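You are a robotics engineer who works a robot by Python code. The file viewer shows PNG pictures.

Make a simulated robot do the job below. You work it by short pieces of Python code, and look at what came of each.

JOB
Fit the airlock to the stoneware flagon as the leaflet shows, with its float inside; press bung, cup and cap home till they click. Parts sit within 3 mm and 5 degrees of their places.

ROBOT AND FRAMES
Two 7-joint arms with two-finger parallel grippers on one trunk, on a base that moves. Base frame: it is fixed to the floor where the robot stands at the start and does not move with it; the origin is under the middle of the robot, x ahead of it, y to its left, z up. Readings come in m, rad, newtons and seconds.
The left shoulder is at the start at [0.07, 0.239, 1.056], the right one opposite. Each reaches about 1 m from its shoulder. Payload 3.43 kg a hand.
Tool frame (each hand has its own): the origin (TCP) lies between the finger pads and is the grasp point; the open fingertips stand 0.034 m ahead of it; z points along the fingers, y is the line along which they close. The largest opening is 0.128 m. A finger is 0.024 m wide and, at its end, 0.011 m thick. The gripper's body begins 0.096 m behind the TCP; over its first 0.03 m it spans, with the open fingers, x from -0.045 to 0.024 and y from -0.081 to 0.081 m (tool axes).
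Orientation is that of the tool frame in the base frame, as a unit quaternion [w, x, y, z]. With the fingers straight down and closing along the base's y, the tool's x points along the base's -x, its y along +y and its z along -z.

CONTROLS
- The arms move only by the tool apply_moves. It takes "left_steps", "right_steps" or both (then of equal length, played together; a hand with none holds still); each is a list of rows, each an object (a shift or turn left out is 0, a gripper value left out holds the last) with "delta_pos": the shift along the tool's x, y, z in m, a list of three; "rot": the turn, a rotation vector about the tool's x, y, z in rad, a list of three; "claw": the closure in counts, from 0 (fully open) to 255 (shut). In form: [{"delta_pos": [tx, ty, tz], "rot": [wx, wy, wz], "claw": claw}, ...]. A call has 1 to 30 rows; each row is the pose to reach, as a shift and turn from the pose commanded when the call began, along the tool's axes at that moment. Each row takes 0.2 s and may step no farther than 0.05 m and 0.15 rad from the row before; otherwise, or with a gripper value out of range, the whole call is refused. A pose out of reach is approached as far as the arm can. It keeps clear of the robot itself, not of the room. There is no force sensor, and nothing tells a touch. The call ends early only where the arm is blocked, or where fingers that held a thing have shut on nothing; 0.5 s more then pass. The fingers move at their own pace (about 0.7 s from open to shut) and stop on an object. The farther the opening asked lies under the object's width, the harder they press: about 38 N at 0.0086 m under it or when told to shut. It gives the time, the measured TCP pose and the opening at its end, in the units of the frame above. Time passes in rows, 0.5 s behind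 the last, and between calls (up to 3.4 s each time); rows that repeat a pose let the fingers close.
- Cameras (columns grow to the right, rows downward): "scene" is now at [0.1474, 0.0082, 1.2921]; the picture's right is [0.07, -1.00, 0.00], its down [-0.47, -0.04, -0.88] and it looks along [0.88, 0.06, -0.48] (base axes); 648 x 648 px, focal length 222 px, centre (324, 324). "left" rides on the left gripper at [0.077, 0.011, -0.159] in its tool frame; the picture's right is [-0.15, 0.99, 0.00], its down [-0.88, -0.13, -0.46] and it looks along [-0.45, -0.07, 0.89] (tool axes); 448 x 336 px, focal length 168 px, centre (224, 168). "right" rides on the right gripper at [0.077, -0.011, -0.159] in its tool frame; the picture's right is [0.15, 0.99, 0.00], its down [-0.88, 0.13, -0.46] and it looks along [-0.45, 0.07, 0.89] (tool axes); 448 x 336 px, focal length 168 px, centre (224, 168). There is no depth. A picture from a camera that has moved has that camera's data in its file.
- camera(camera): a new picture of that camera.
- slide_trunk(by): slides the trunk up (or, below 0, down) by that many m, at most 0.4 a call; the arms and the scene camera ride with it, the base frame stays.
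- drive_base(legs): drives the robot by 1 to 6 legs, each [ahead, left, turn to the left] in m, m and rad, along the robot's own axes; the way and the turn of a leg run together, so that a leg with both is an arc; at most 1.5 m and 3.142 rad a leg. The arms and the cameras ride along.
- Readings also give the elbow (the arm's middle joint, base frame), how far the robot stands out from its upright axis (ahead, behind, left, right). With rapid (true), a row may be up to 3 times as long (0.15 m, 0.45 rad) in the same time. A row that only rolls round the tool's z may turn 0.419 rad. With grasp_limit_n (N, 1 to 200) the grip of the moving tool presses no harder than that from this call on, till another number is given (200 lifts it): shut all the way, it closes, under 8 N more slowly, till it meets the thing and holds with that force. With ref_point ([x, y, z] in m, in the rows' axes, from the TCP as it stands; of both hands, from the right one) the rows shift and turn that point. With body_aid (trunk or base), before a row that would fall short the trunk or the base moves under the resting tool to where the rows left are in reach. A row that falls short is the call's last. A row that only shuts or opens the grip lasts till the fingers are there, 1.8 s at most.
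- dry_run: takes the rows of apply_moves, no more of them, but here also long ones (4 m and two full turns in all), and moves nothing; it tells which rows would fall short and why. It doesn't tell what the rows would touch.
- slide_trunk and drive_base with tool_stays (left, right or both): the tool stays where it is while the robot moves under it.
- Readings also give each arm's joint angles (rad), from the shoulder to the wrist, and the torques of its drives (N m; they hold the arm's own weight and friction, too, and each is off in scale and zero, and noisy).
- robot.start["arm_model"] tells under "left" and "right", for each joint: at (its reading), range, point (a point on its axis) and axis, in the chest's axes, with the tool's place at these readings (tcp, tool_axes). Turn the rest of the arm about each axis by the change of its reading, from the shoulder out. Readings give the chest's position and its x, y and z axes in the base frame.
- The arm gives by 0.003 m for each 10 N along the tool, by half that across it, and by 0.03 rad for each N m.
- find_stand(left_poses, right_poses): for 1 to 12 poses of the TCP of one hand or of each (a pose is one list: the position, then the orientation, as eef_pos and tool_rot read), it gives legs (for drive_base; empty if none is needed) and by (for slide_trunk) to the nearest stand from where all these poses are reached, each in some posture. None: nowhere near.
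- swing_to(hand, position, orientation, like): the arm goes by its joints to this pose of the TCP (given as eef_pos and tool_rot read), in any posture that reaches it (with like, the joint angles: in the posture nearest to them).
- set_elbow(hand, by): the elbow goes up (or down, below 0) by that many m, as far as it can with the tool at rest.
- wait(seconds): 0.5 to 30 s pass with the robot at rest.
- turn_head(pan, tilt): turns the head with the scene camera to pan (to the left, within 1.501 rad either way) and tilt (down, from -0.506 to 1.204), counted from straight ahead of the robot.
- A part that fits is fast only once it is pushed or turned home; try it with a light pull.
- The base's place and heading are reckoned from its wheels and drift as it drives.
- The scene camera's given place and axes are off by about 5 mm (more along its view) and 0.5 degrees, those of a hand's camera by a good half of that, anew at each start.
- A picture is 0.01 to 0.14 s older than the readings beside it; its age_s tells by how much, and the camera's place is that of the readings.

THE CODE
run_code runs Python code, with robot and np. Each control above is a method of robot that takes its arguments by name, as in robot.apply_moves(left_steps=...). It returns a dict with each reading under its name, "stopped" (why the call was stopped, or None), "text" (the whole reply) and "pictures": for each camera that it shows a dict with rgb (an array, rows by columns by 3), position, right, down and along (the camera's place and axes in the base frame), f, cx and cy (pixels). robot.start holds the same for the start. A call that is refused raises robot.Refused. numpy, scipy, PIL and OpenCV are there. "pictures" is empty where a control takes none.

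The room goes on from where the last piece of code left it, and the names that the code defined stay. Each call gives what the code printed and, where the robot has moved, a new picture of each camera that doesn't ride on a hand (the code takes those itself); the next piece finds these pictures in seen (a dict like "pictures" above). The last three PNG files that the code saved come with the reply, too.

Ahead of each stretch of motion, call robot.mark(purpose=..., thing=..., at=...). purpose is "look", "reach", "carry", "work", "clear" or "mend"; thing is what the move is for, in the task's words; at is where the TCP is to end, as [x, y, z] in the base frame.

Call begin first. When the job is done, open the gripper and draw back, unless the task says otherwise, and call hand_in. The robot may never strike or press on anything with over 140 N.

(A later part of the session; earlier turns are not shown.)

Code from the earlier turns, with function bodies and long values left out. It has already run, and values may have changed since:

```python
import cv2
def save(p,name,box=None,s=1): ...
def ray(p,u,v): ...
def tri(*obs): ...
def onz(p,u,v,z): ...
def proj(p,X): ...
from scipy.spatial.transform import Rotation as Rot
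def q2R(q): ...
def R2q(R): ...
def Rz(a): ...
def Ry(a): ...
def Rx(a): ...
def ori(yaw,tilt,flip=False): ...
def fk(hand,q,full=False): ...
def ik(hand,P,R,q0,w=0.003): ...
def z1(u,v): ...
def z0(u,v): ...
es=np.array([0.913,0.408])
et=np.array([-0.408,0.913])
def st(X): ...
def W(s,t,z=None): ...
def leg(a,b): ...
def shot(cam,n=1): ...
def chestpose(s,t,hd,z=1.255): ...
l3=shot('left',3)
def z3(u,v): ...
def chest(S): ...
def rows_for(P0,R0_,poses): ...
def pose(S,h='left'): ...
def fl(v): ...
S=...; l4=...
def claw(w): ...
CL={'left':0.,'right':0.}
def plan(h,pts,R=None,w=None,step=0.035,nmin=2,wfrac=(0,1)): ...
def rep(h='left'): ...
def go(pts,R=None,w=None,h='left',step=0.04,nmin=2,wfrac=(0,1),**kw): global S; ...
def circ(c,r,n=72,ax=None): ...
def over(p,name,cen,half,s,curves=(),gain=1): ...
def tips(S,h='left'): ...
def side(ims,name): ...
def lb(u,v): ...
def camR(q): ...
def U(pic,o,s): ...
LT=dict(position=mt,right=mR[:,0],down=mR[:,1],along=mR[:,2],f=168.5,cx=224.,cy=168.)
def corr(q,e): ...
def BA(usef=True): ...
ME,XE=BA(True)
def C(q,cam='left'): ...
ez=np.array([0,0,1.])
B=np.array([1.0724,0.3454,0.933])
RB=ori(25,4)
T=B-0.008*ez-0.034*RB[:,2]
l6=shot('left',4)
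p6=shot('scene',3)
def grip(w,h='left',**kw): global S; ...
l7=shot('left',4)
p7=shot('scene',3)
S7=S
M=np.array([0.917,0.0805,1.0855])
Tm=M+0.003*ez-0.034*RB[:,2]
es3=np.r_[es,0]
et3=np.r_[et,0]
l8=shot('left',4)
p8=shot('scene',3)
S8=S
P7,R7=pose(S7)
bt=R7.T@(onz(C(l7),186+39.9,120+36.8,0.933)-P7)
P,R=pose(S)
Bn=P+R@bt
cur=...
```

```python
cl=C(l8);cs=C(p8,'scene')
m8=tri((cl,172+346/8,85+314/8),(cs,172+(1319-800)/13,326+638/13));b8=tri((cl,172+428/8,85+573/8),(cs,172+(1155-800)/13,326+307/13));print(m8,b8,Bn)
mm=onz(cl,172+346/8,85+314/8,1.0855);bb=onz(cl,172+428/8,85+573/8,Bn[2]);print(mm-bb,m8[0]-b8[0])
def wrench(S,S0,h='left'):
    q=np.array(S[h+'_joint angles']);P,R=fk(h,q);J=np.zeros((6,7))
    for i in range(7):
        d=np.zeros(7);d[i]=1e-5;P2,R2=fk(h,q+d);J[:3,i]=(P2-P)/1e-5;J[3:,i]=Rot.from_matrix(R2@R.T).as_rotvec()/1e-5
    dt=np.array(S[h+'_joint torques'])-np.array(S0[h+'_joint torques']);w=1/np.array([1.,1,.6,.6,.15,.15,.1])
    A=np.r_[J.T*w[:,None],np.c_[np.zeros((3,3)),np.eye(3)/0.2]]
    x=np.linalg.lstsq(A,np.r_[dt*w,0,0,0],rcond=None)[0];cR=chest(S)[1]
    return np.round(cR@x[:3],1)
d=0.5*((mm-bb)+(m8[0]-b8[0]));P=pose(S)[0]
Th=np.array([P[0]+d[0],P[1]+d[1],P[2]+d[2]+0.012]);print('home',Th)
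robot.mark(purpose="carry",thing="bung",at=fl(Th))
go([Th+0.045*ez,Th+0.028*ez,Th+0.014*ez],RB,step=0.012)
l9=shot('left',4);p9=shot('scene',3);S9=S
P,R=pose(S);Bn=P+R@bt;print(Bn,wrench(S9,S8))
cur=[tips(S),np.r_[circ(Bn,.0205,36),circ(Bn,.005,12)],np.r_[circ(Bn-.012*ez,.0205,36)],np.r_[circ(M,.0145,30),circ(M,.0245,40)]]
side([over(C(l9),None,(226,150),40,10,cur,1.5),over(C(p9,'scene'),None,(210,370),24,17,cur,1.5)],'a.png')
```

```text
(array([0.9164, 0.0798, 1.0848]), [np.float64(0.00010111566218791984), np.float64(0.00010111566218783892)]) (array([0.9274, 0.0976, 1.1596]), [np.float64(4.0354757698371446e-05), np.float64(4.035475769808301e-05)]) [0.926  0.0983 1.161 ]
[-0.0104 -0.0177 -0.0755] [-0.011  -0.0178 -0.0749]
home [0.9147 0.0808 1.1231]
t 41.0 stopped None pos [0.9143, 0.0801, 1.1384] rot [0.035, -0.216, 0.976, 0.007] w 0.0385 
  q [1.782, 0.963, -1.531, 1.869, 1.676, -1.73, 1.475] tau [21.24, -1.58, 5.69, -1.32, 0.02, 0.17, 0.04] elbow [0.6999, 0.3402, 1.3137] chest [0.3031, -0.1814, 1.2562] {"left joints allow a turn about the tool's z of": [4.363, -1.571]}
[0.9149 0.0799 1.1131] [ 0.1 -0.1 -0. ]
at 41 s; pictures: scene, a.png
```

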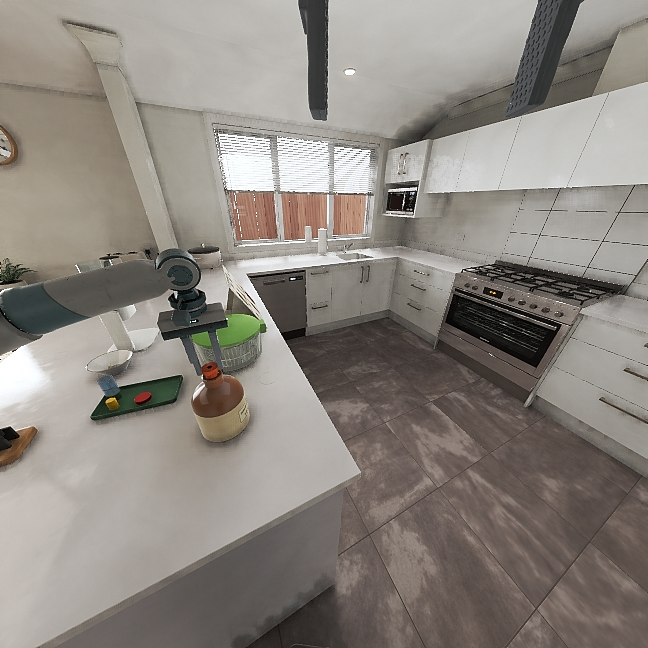

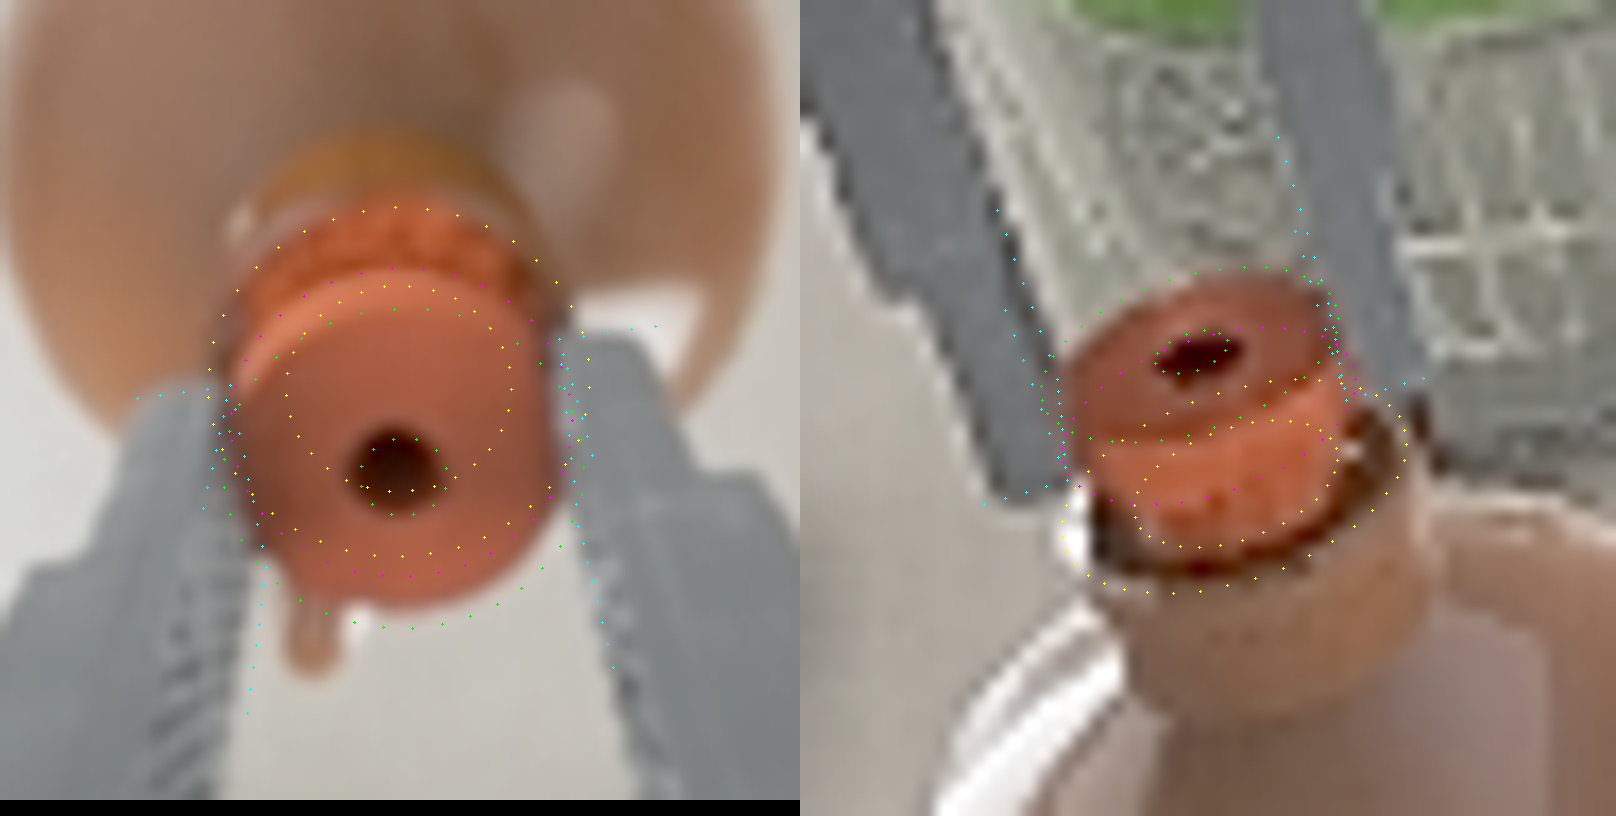

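```python
def rel(ds,h='left',w=None,**kw):
    global S
    R=pose(S,h)[1];rows=[]
    for i,d in enumerate(ds):
        d=np.array([0,0,d]) if np.isscalar(d) else np.array(d)
        row=dict(delta_pos=fl(R.T@d))
        if w is not None and w[i] is not None: row['claw']=int(round(claw(w[i])));CL[h]=claw(w[i])
        rows.append(row)
    S=robot.apply_moves(**{h+'_steps':rows},**kw);rep(h)
robot.mark(purpose="work",thing="bung",at=fl(Th))
rel([[0.0003,0,-0.005],[0.0006,0,-0.010],[0.0006,0,-0.014],[0.0006,0,-0.017],[0.0006,0,-0.020],[0.0006,0,-0.023]])
l10=shot('left',4);p10=shot('scene',3);S10=S
P,R=pose(S);Bn=P+R@bt;print(Bn,wrench(S,S9),l10['position']-l9['position'])
cur=[tips(S),np.r_[circ(Bn,.0205,36),circ(Bn,.005,12)],np.r_[circ(Bn-.012*ez,.0205,36)],np.r_[circ(M,.0245,40)]]
side([over(C(l10),None,(226,150),40,10,cur,1.5),over(C(p10,'scene'),None,(210,370),24,17,cur,1.5)],'a.png')
```

```text
t 42.3 stopped None pos [0.9149, 0.0793, 1.1252] rot [0.035, -0.216, 0.976, 0.005] w 0.0385 
  q [1.756, 0.969, -1.532, 1.873, 1.656, -1.709, 1.471] tau [10.26, -1.56, 1.14, -0.53, -0.2, 0.58, 0.04] elbow [0.7013, 0.3423, 1.304] chest [0.2987, -0.1821, 1.2537] {"left joints allow a turn about the tool's z of": [4.363, -1.396]}
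[0.9155 0.079  1.0999] [  2.5  -0.9 -17.3] [ 0.0004 -0.0008 -0.0124]
at 42 s; pictures: scene, a.png
```

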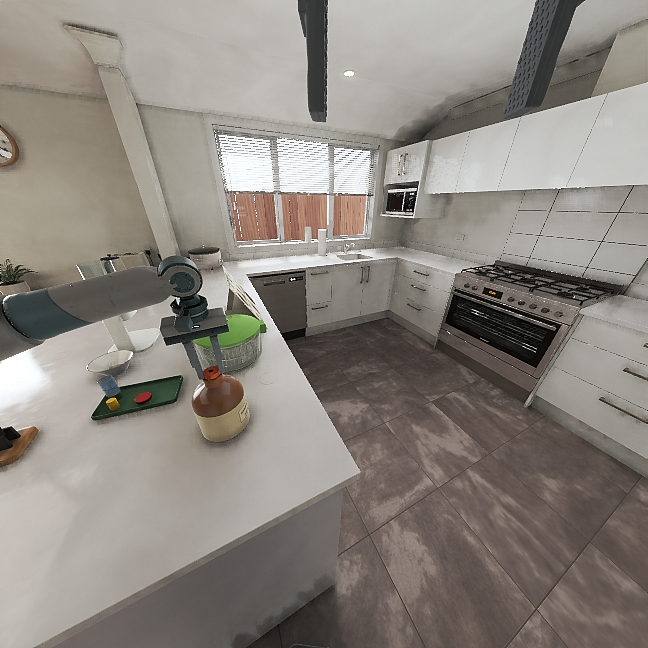

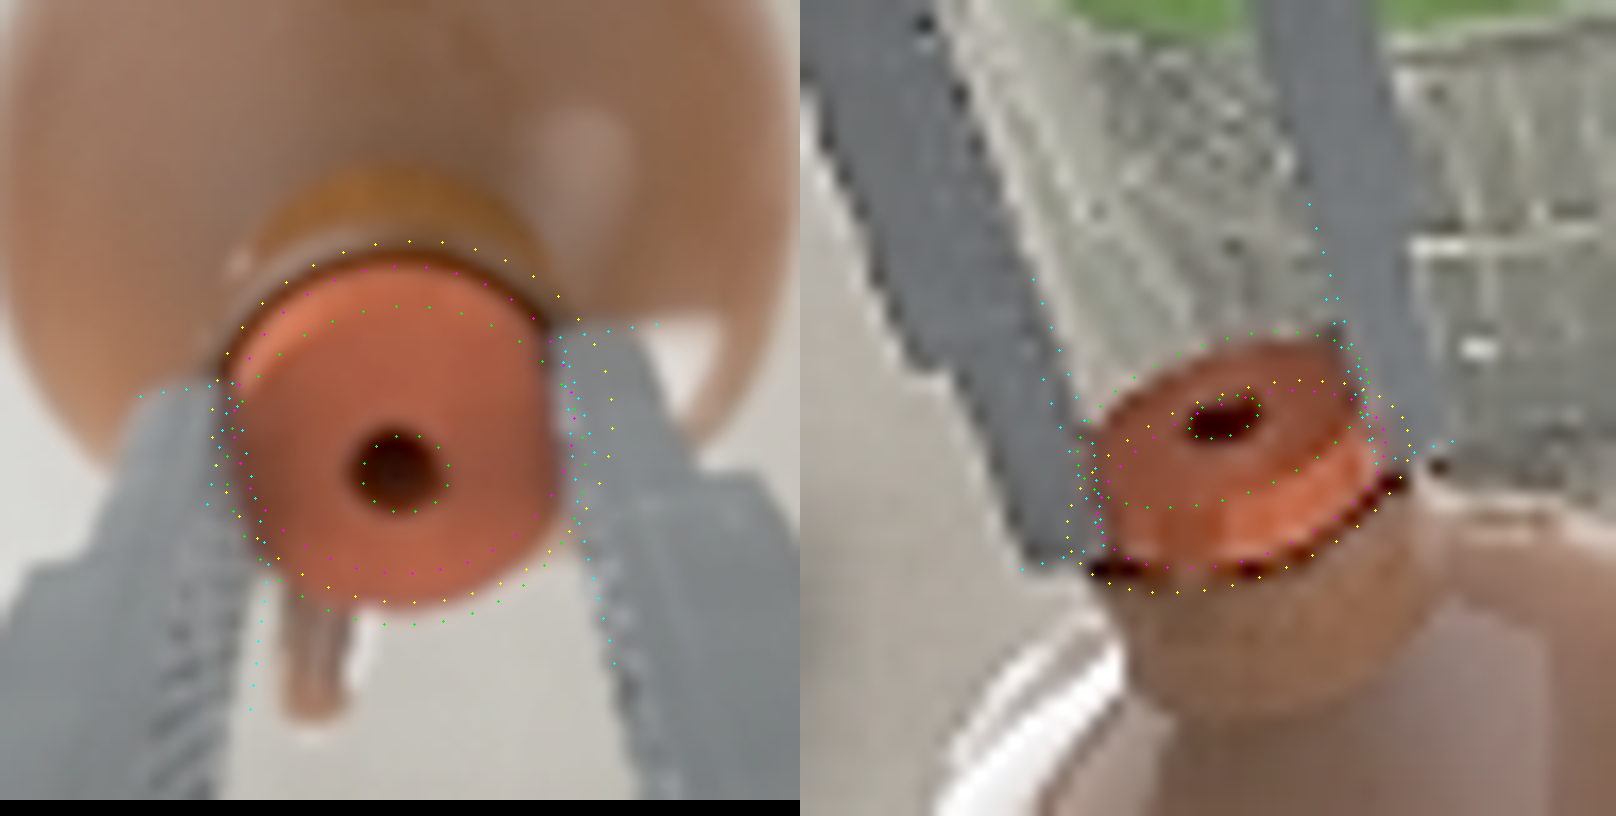

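```python
rel([-0.003,-0.006,-0.009])
l11=shot('left',4);p11=shot('scene',3);S11=S
P,R=pose(S);Bn=P+R@bt;print(Bn,wrench(S,S9),l11['position']-l9['position'])
cur=[tips(S),np.r_[circ(Bn,.0205,36),circ(Bn,.005,12)],np.r_[circ(Bn-.012*ez,.0205,36)],np.r_[circ(M,.0245,40)]]
side([over(C(l11),None,(226,150),40,10,cur,1.5),over(C(p11,'scene'),None,(210,370),24,17,cur,1.5)],'a.png')
def ecc(a,b,box,mode=cv2.MOTION_TRANSLATION):
    x0,y0,x1,y1=box;A=a['rgb'].astype(np.float32).mean(2);Bm=b['rgb'].astype(np.float32).mean(2)
    Wm=np.float32([[1,0,x0],[0,1,y0]])
    cc,Wm=cv2.findTransformECC(A[y0:y1,x0:x1].copy(),Bm,Wm,mode,(3,200,1e-7),None,1)
    c=np.array([(x1-x0-1)/2,(y1-y0-1)/2]);return np.round(Wm[:,:2]@c+Wm[:,2]-c-[x0,y0],2),round(float(np.sqrt(np.linalg.det(Wm[:,:2]))),4),round(cc,3)
print('hole',ecc(l10,l11,(217,149,234,165)),'neck',ecc(l10,l11,(212,122,240,133)),'flagon',ecc(l10,l11,(178,80,274,130),cv2.MOTION_AFFINE))
```

```text
t 43.3 stopped None pos [0.9149, 0.0792, 1.1251] rot [0.036, -0.217, 0.976, 0.007] w 0.0385 
  q [1.751, 0.965, -1.532, 1.866, 1.653, -1.71, 1.47] tau [0.84, -2.22, -3.21, 0.67, 0.62, 1.22, 0.12] elbow [0.7043, 0.3448, 1.3074] chest [0.297, -0.1835, 1.2545] {"left joints allow a turn about the tool's z of": [4.363, -1.396]}
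[0.9156 0.079  1.0998] [  2.   -4.2 -32.7] [ 0.0007 -0.0002 -0.0125]
hole (array([0.05, 0.02]), 1.0, 0.999) neck (array([-0.18,  0.08]), 1.0, 0.996) flagon (array([-0.26, -0.09]), 1.0018, 1.0)
at 43 s; pictures: scene, a.png
```

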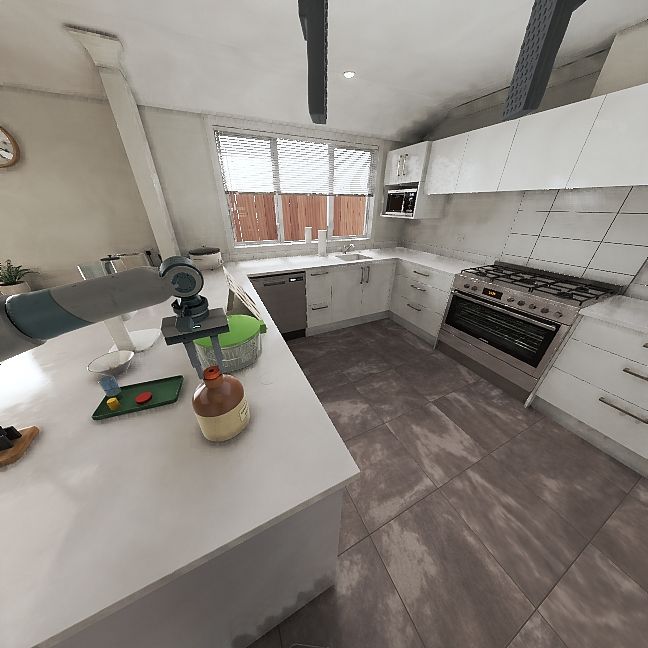

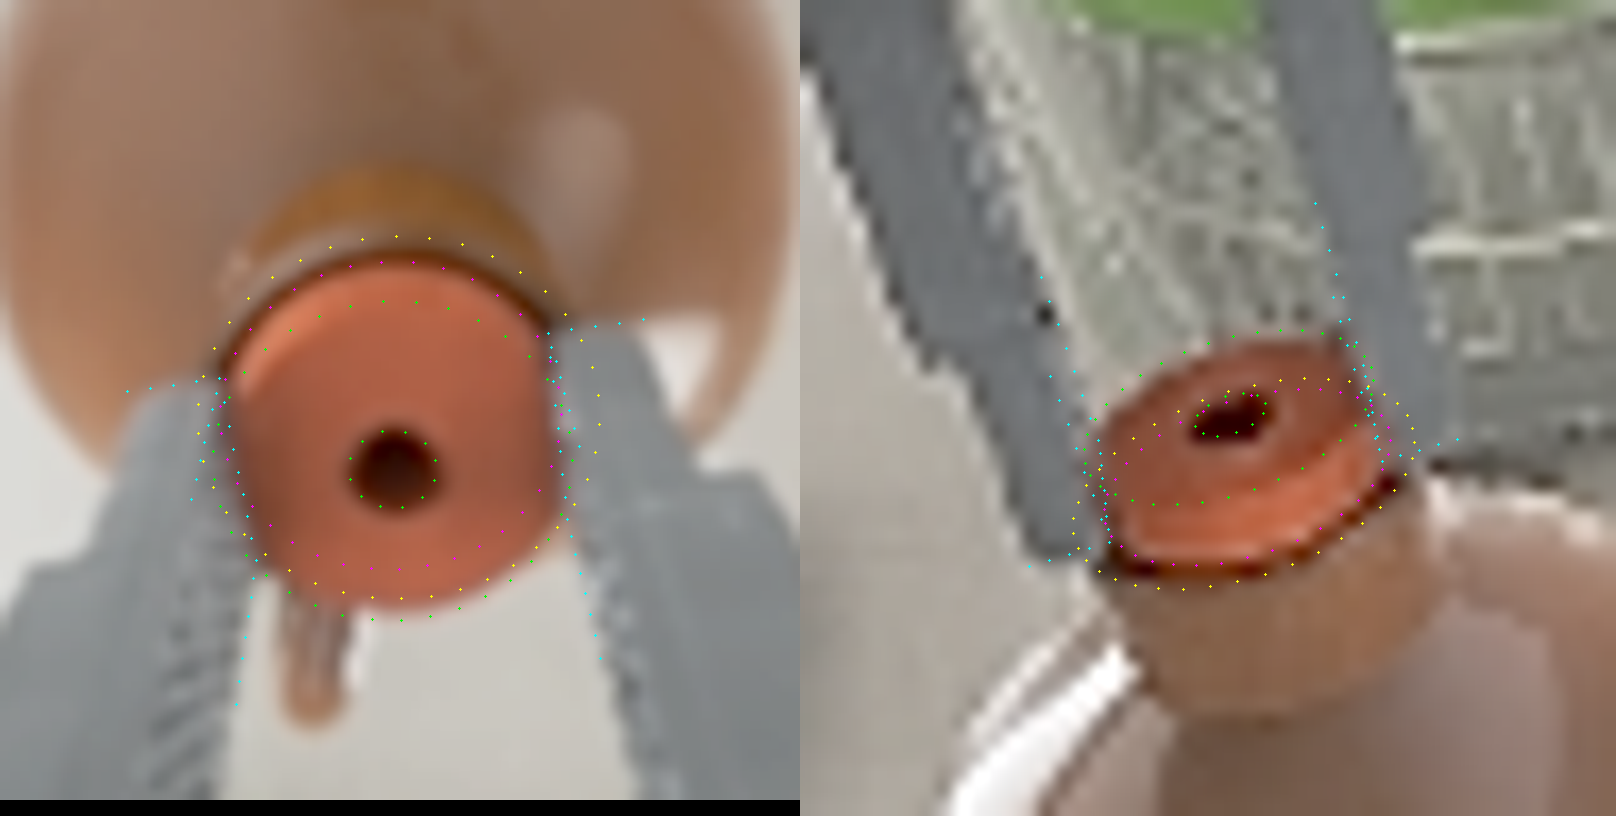

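```python
rel([0.007,0.014,0.019,0.0225])
l12=shot('left',4);p12=shot('scene',3);S12=S
P,R=pose(S);Bn=P+R@bt;print(Bn,wrench(S,S9),l12['position']-l9['position'])
cur=[tips(S),np.r_[circ(Bn,.0205,36),circ(Bn,.005,12)],np.r_[circ(Bn-.012*ez,.0205,36)],np.r_[circ(M,.0245,40)]]
side([over(C(l12),None,(226,150),40,10,cur,1.5),over(C(p12,'scene'),None,(210,370),24,17,cur,1.5)],'a.png')
print('hole',ecc(l10,l12,(217,149,234,165)),'neck',ecc(l10,l12,(212,122,240,133)),'flagon',ecc(l10,l12,(178,80,274,130),cv2.MOTION_AFFINE))
print('ref 13mm: neck',ecc(l10,l9,(212,122,240,133)),'flagon',ecc(l10,l9,(178,80,274,130),cv2.MOTION_AFFINE))
save(l12,'l.png',None,2)
```

```text
t 44.4 stopped None pos [0.9151, 0.0793, 1.1252] rot [0.033, -0.217, 0.976, 0.007] w 0.0385 
  q [1.756, 0.969, -1.527, 1.874, 1.66, -1.719, 1.478] tau [24.21, 0.28, 7.3, -2.1, -1.64, 0.07, 0.05] elbow [0.7014, 0.3401, 1.3041] chest [0.3013, -0.1821, 1.2538] {"left joints allow a turn about the tool's z of": [4.363, -1.396]}
[0.9156 0.0791 1.0999] [4.7 3.5 4.2] [ 0.0011  0.0002 -0.0114]
hole (array([-0.01,  0.01]), 1.0, 0.999) neck (array([-0.16, -0.05]), 1.0, 0.994) flagon (array([-0.28,  0.17]), 0.999, 1.0)
ref 13mm: neck (array([-1.22, -4.09]), 1.0, 0.933) flagon (array([-0.7 , -1.93]), 0.966, 0.999)
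at 44 s; pictures: scene, a.png, l.png
```

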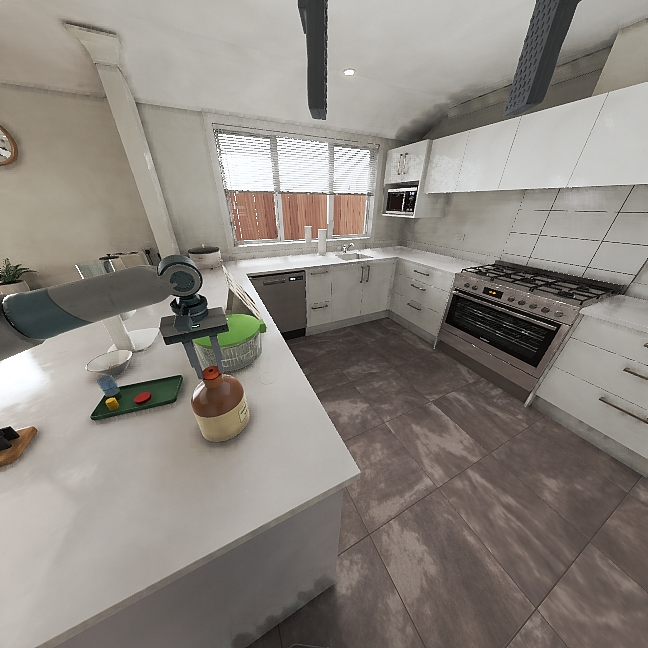

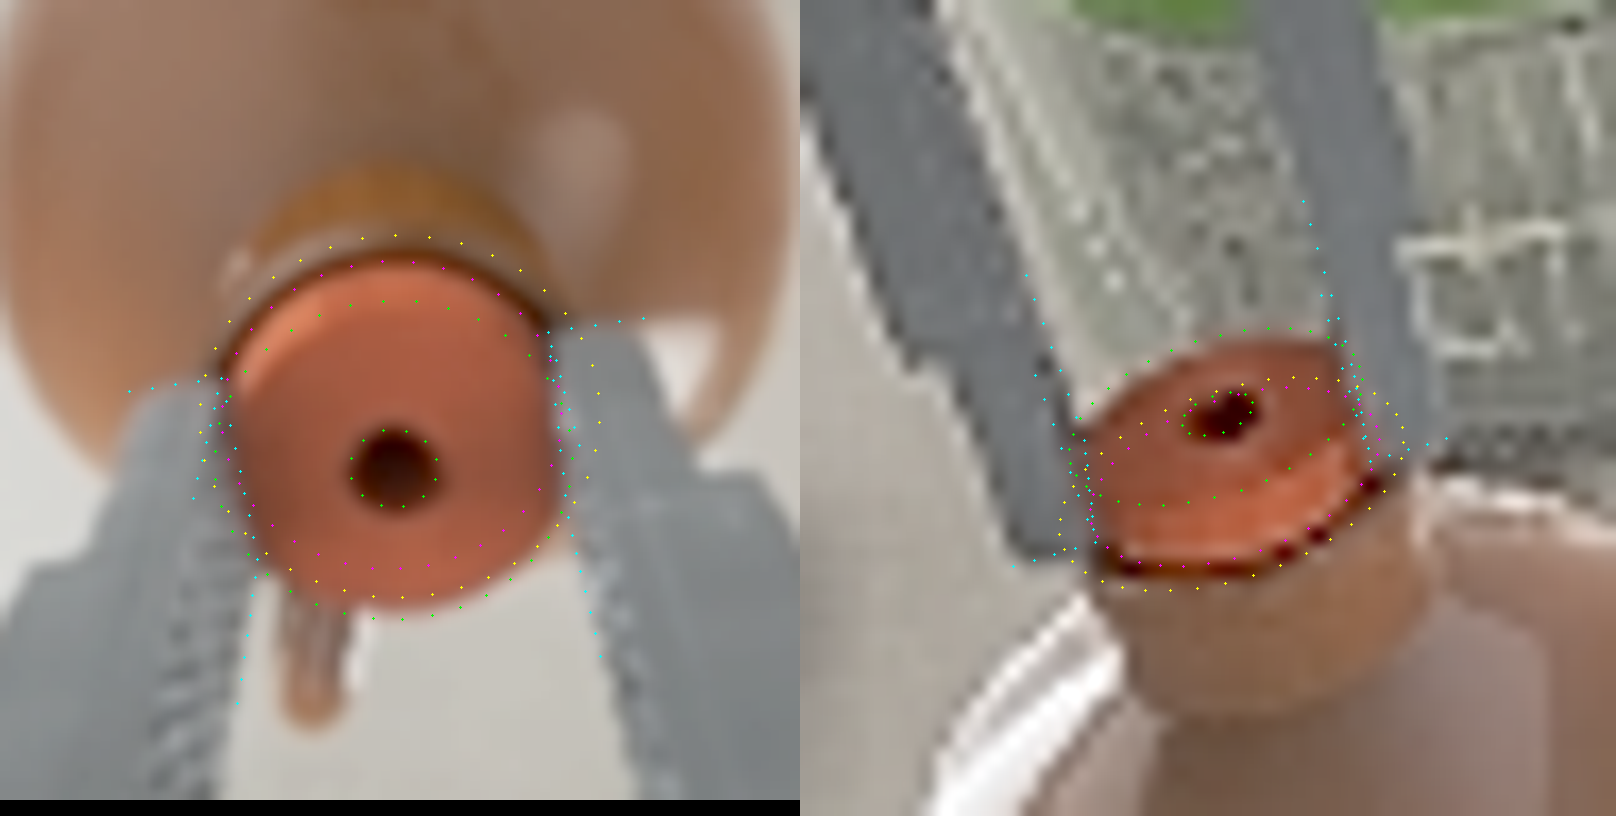

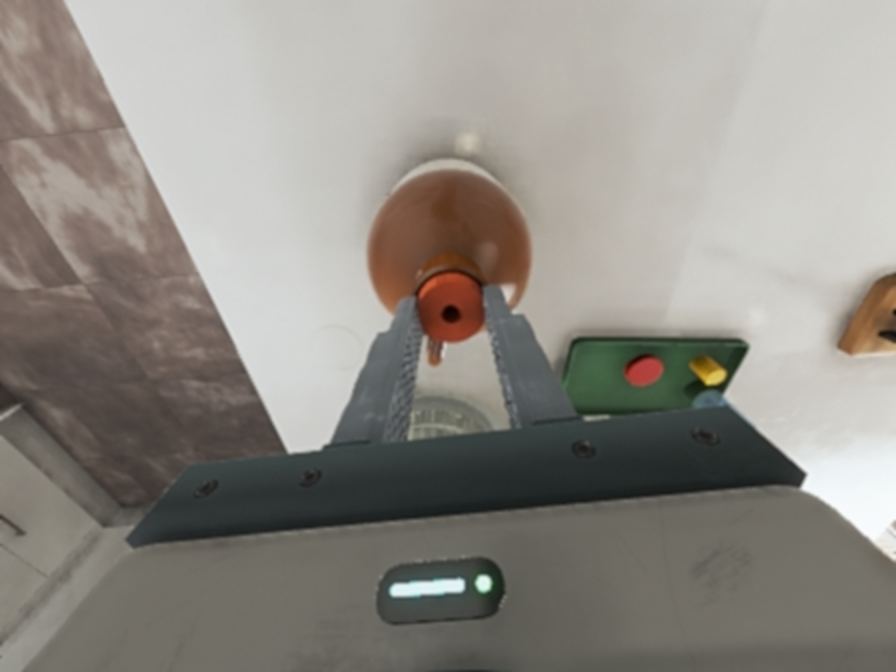

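```python
rel([0.0015,0.003])
l13=shot('left',4);S13=S
P,R=pose(S);Bn=P+R@bt;print(Bn,wrench(S,S9),l13['position']-l9['position'])
print('hole',ecc(l10,l13,(217,149,234,165)),'neck',ecc(l10,l13,(212,122,240,133)),'flagon',ecc(l10,l13,(178,80,274,130),cv2.MOTION_AFFINE),'tray',ecc(l12,l13,(300,160,380,195)))
```

```text
t 45.0 stopped None pos [0.9152, 0.0793, 1.1252] rot [0.032, -0.219, 0.975, 0.008] w 0.0385 
  q [1.756, 0.967, -1.525, 1.878, 1.662, -1.719, 1.482] tau [27.2, -0.3, 8.85, -2.18, -1.39, -0.06, 0.06] elbow [0.6999, 0.3431, 1.3033] chest [0.3025, -0.1817, 1.2545] {"left joints allow a turn about the tool's z of": [4.363, -1.571]}
[0.9157 0.0791 1.0999] [3.4 3.2 9.6] [ 0.0009 -0.001  -0.0111]
hole (array([-0.05,  0.01]), 1.0, 0.999) neck (array([-0.15,  0.01]), 1.0, 0.993) flagon (array([-0.27,  0.3 ]), 0.9978, 0.999) tray (array([-0.04,  0.29]), 1.0, 0.997)
at 45 s; pictures: scene
```

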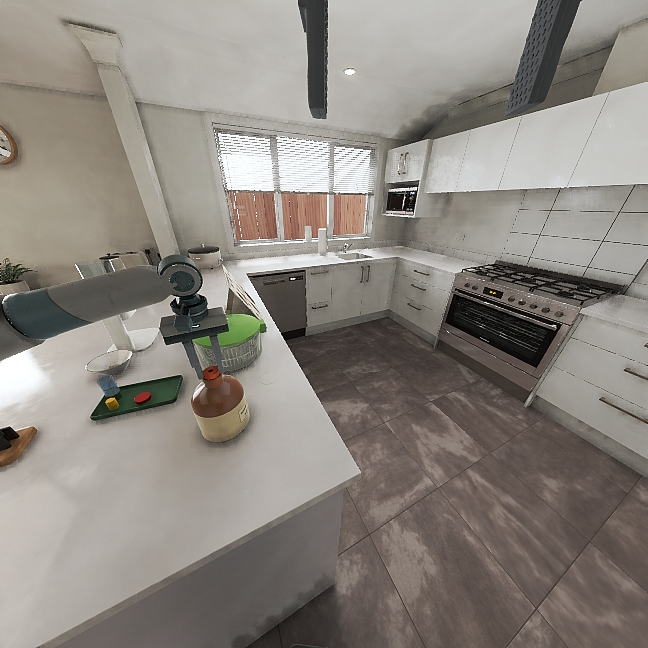

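```python
BH=np.array([0.9156,0.0791,1.0999])
robot.mark(purpose="clear",thing="bung",at=[0.915,0.079,1.16])
rel([-0.003,-0.003,0.002,0.016,0.035],w=[None,0.05,0.062,0.064,0.064])
RC=ori(27,12);UC=np.array([1.026,0.4805,0.989])
robot.mark(purpose="reach",thing="cup",at=fl(UC-0.018*ez-0.017*RC[:,2]))
pre=UC+0.035*ez-0.034*RC[:,2]-0.004*es3
go([[0.96,0.25,1.17],pre+np.array([-0.01,-0.03,0.05]),pre],RC)
l14=shot('left',4);p14=shot('scene',3);r14=shot('right',3);S14=S
cur=[tips(S),circ(UC,.019,36),circ(UC-.055*ez,.019,36),circ(UC-.088*ez,.013,36)]
side([over(C(l14),None,(226,135),45,9,cur,1.2),over(C(p14,'scene'),None,(108,385),27,15,cur,1.2)],'a.png')
cur=[np.r_[circ(BH,.0205,36),circ(BH,.005,12)],np.r_[circ(BH-.014*ez,.0205,36)],np.r_[circ(M,.0245,40)]]
side([over(C(p14,'scene'),None,(212,376),20,20,cur,1.5),over(C(p14,'scene'),None,(212,376),20,20,[],1.5)],'b.png')
```

```text
t 47.4 stopped None pos [0.9158, 0.0812, 1.1647] rot [0.036, -0.217, 0.975, 0.006] w 0.0638 
  q [1.819, 0.956, -1.511, 1.847, 1.709, -1.772, 1.47] tau [20.18, -1.08, 5.34, -0.85, -0.1, 0.18, 0.08] elbow [0.6996, 0.3418, 1.3251] chest [0.301, -0.1818, 1.2559] {"left joints allow a turn about the tool's z of": [4.363, -1.571]}
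t 50.9 stopped None pos [1.0135, 0.475, 1.0588] rot [0.1, -0.235, 0.966, 0.027] w 0.0638 
  q [1.627, 1.197, -1.548, 1.038, 1.454, -1.456, 0.447] tau [18.54, 0.58, 4.9, 0.3, -0.13, 0.35, 0.12] elbow [0.6314, 0.4067, 1.265] chest [0.3016, -0.1816, 1.257] {"left joints allow a turn about the tool's z of": [3.316, -2.443]}
at 51 s; pictures: scene, a.png, b.png
```

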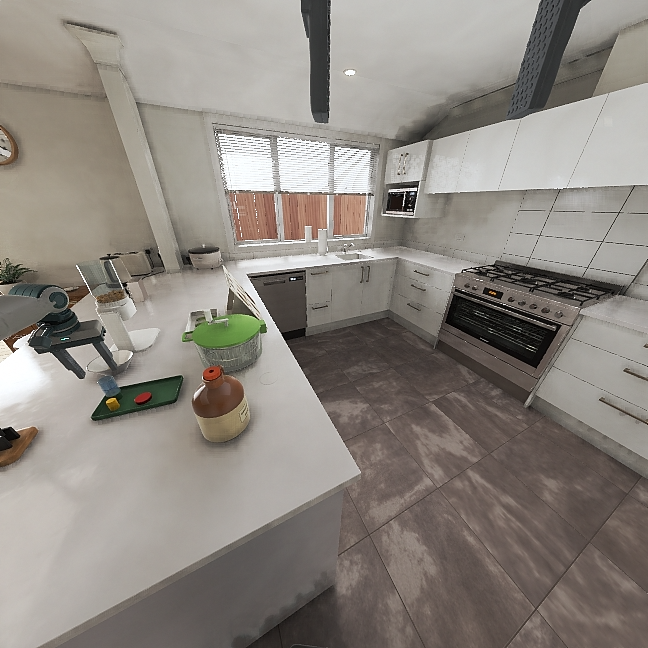

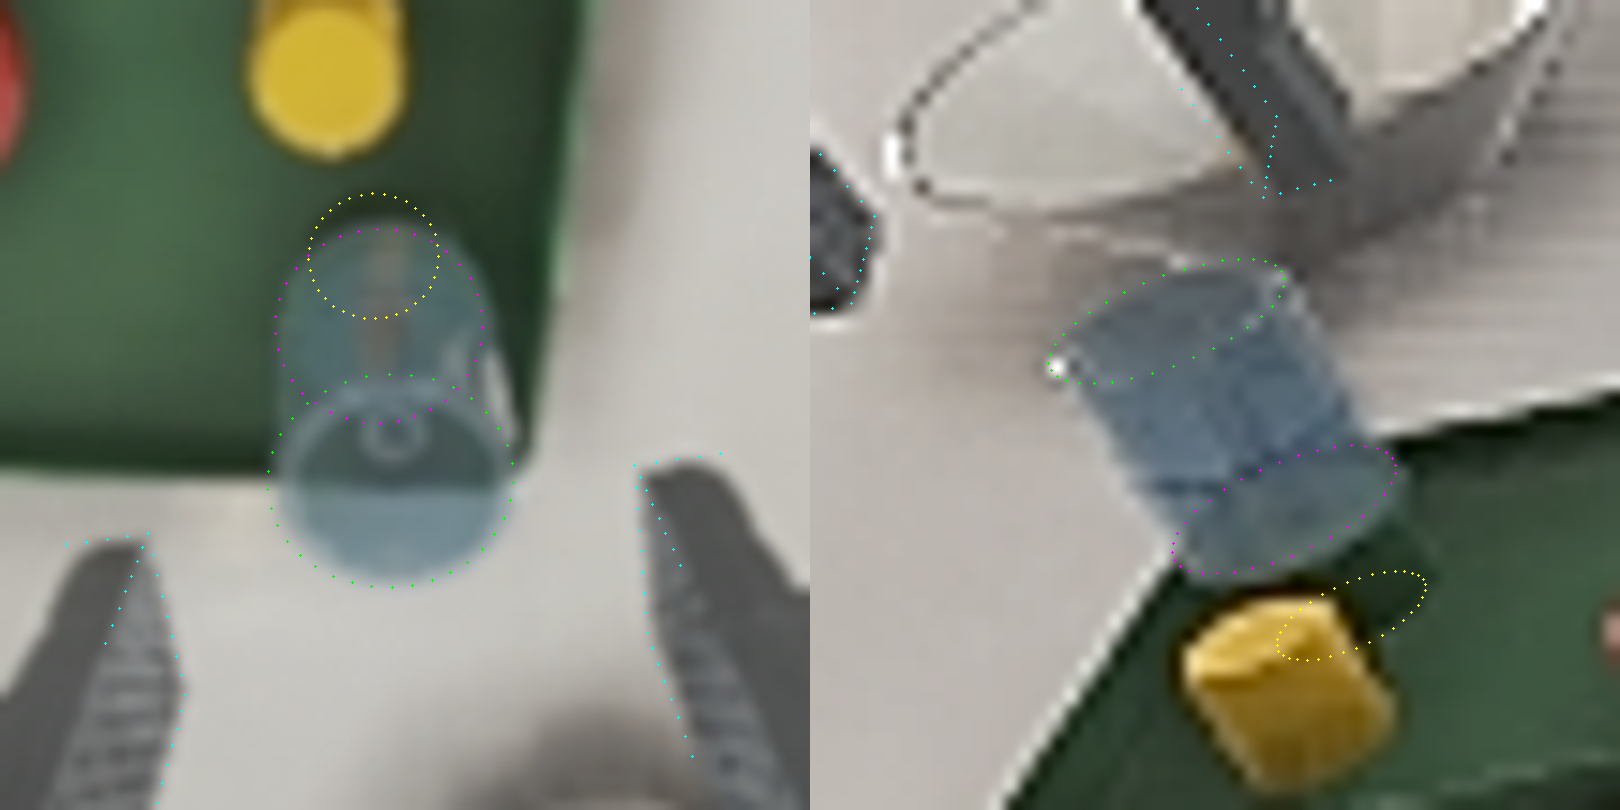

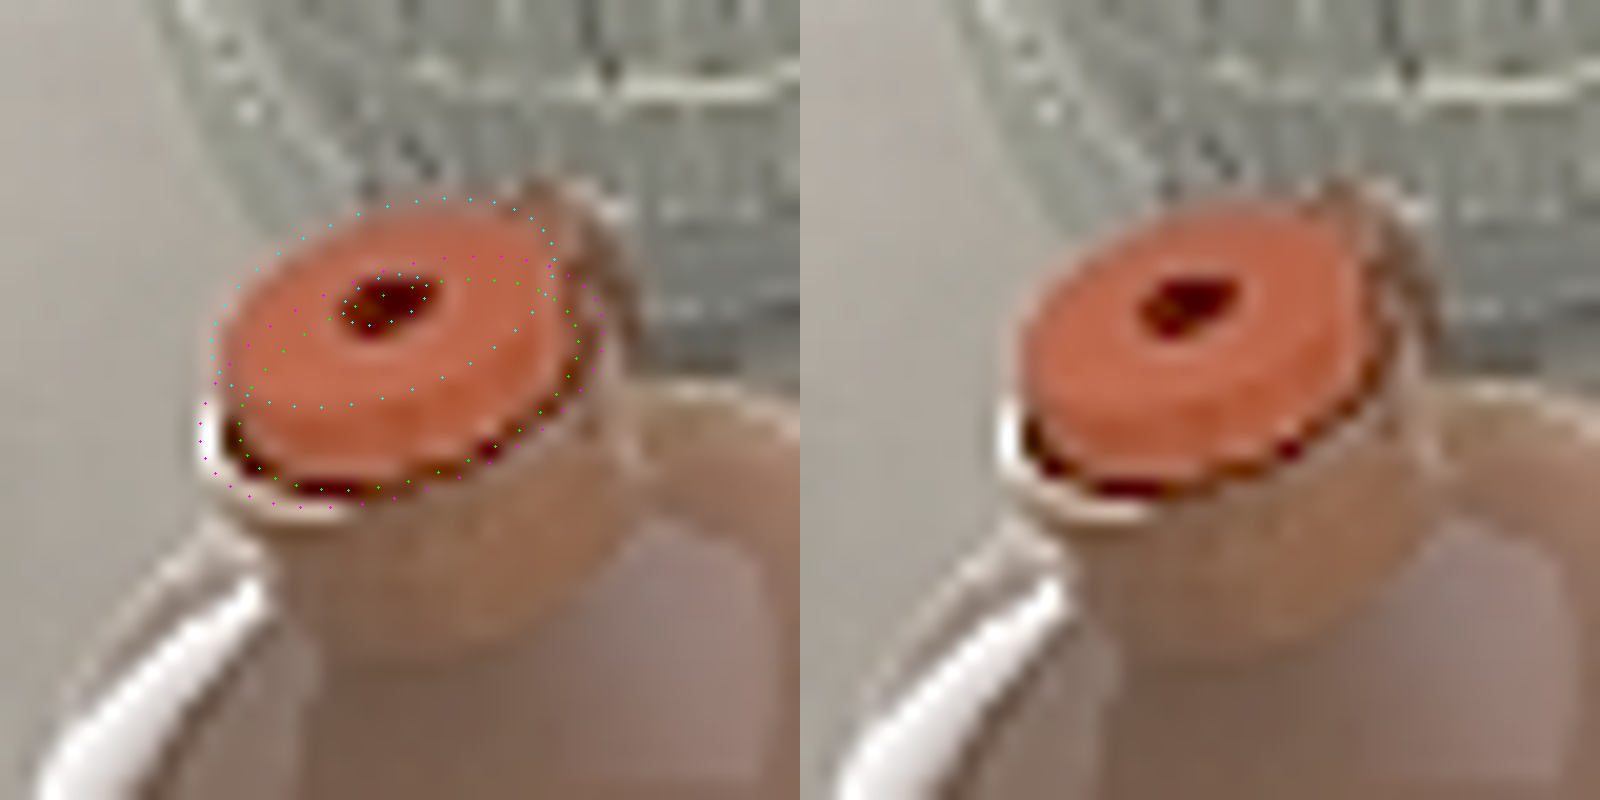

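```python
cl=C(l14);cs=C(p14,'scene')
u14=tri((cl,181+393/9,90+480/9),(cs,81+(1172-810)/15,358+324/15));print(u14,onz(cl,181+393/9,90+480/9,0.988))
UC=np.array([1.0256,0.4807,0.988])
T=UC-0.016*ez-0.018*RC[:,2]
go([T],RC,step=0.02,w=0.056)
l15=shot('left',4);S15=S
ims=[over(C(l15),None,(226,150),40,10,[tips(S),circ(UC,.0187,36),circ(UC-.055*ez,.0187,36)],1.2)]
print(T)
grip(0.0)
l16=shot('left',4);p16=shot('scene',3);S16=S
cur=[tips(S),circ(UC,.0187,36),circ(UC-.055*ez,.0187,36)]
ims.append(over(C(l16),None,(226,150),40,10,cur,1.2));side(ims,'a.png')
over(C(p16,'scene'),'b.png',(108,385),27,15,cur,1.2);print(wrench(S16,S15))
```

```text
(array([1.026 , 0.4807, 0.9876]), [np.float64(0.0003477443272016213), np.float64(0.0003477443272016561)]) [1.0254 0.4807 0.988 ]
t 53.0 stopped None pos [1.0225, 0.4788, 0.989] rot [0.103, -0.231, 0.967, 0.025] w 0.0579 
  q [1.534, 1.173, -1.611, 0.981, 1.513, -1.304, 0.419] tau [19.43, 2.75, 4.77, 0.01, -0.13, 0.16, 0.09] elbow [0.6412, 0.3996, 1.2476] chest [0.3005, -0.1801, 1.254] {"left joints allow a turn about the tool's z of": [3.316, -2.618]}
[1.0223 0.479  0.9896]
t 53.9 stopped None pos [1.0235, 0.478, 0.99] rot [0.102, -0.232, 0.967, 0.024] w 0.0362 
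  q [1.534, 1.169, -1.609, 0.974, 1.515, -1.307, 0.415] tau [18.7, 1.96, 4.71, -0.12, -0.14, 0.26, 0.11] elbow [0.6415, 0.397, 1.2454] chest [0.3005, -0.1801, 1.254] {"left joints allow a turn about the tool's z of": [3.316, -2.618]}
[ 0.9  0.1 -1.2]
at 54 s; pictures: scene, a.png, b.png
```

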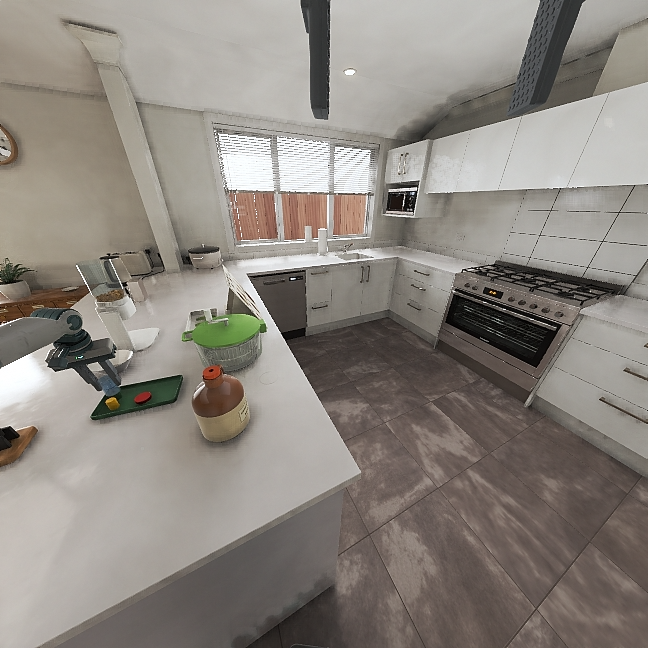

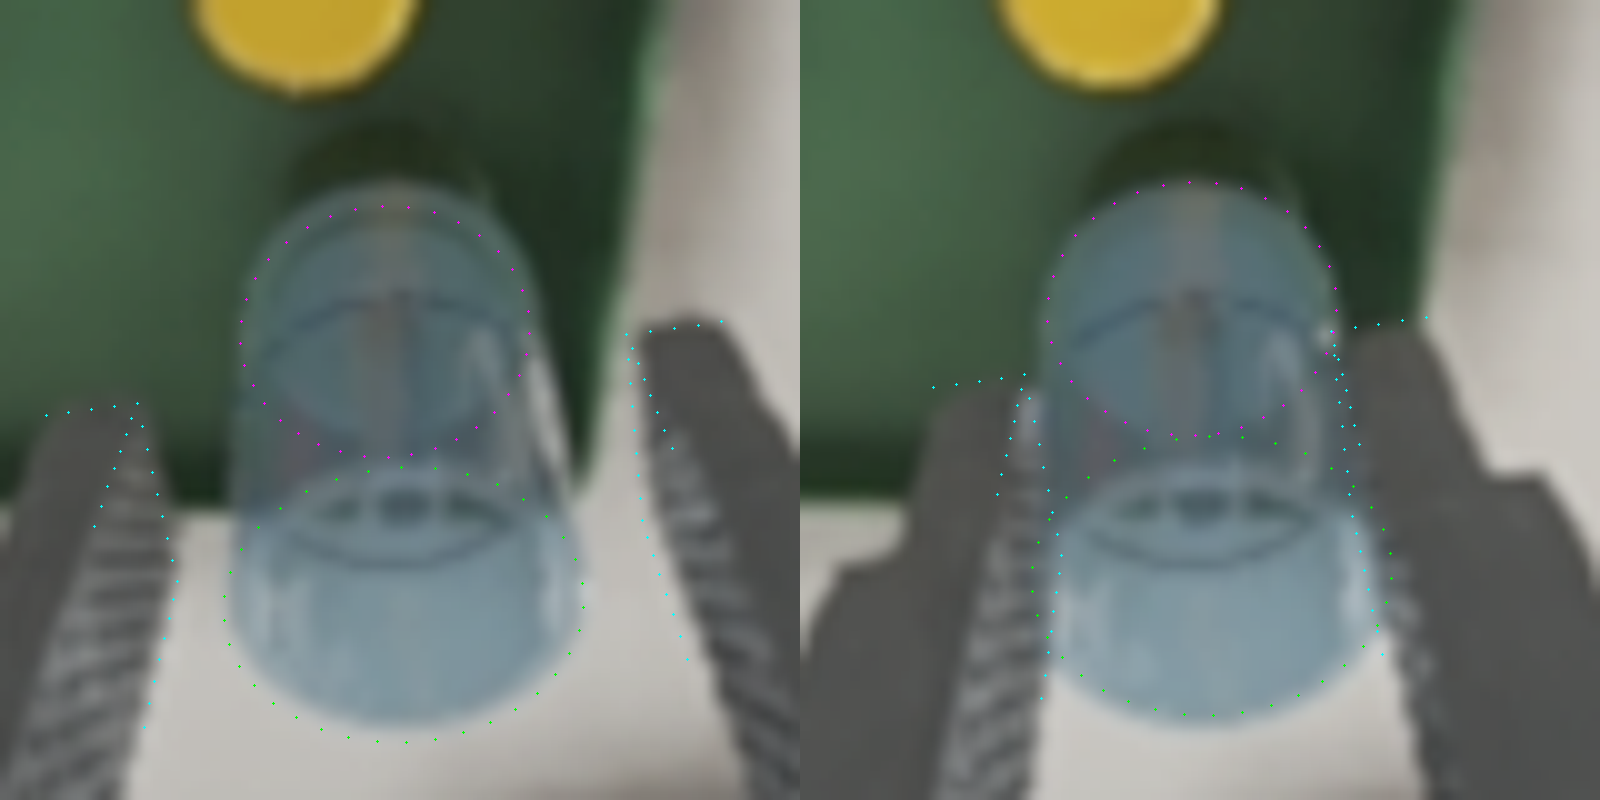

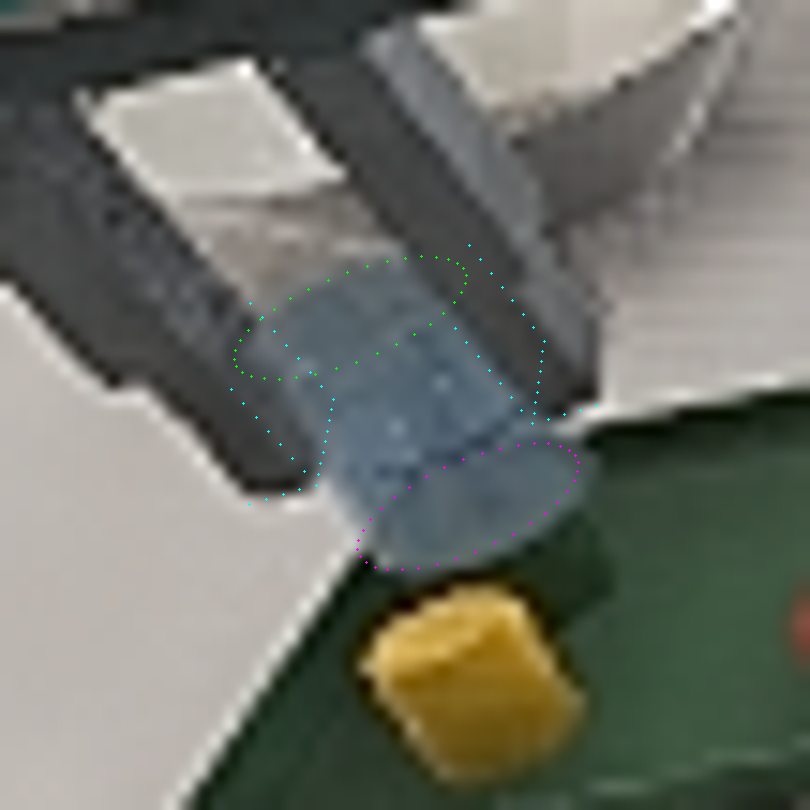

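```python
P16=np.mean([pose(S15)[0],pose(S16)[0],T],0)
offU=UC-P16;print(offU)
TH=BH+0.057*ez-offU
robot.mark(purpose="carry",thing="cup",at=fl(TH))
P=pose(S)[0]
go([P+0.05*ez,P+0.13*ez,TH+0.085*ez+0.07*es3+0.11*et3,TH+0.052*ez+0.010*es3+0.004*et3],RC,step=0.035)
l17=shot('left',6);p17=shot('scene',4);r17=shot('right',3);S17=S
Un=pose(S)[0]+offU
cur=[np.r_[circ(Un,.019,24),circ(Un-.057*ez,.019,24)],circ(Un-.082*ez,.0045,8),np.r_[circ(BH,.0205,36),circ(BH,.005,12)]]
side([over(C(l17),None,(226,147),50,8,cur,1.2),over(C(p17,'scene'),None,(204,353),34,12,cur,1.0)],'a.png')
side([over(C(l17),None,(226,135),30,13,[],1.2),over(C(p17,'scene'),None,(206,358),22,18,[],1.0)],'b.png')
```

```text
[ 0.0028  0.0021 -0.0015]
t 59.4 stopped None pos [0.9192, 0.086, 1.2111] rot [0.102, -0.232, 0.967, 0.024] w 0.0362 
  q [1.899, 0.946, -1.492, 1.883, 1.648, -1.829, 1.524] tau [19.67, -2.37, 5.28, -1.79, -0.33, 0.14, 0.06] elbow [0.7012, 0.3385, 1.3491] chest [0.3023, -0.1825, 1.2556] {"left joints allow a turn about the tool's z of": [4.538, -1.396]}
at 59 s; pictures: scene, a.png, b.png
```

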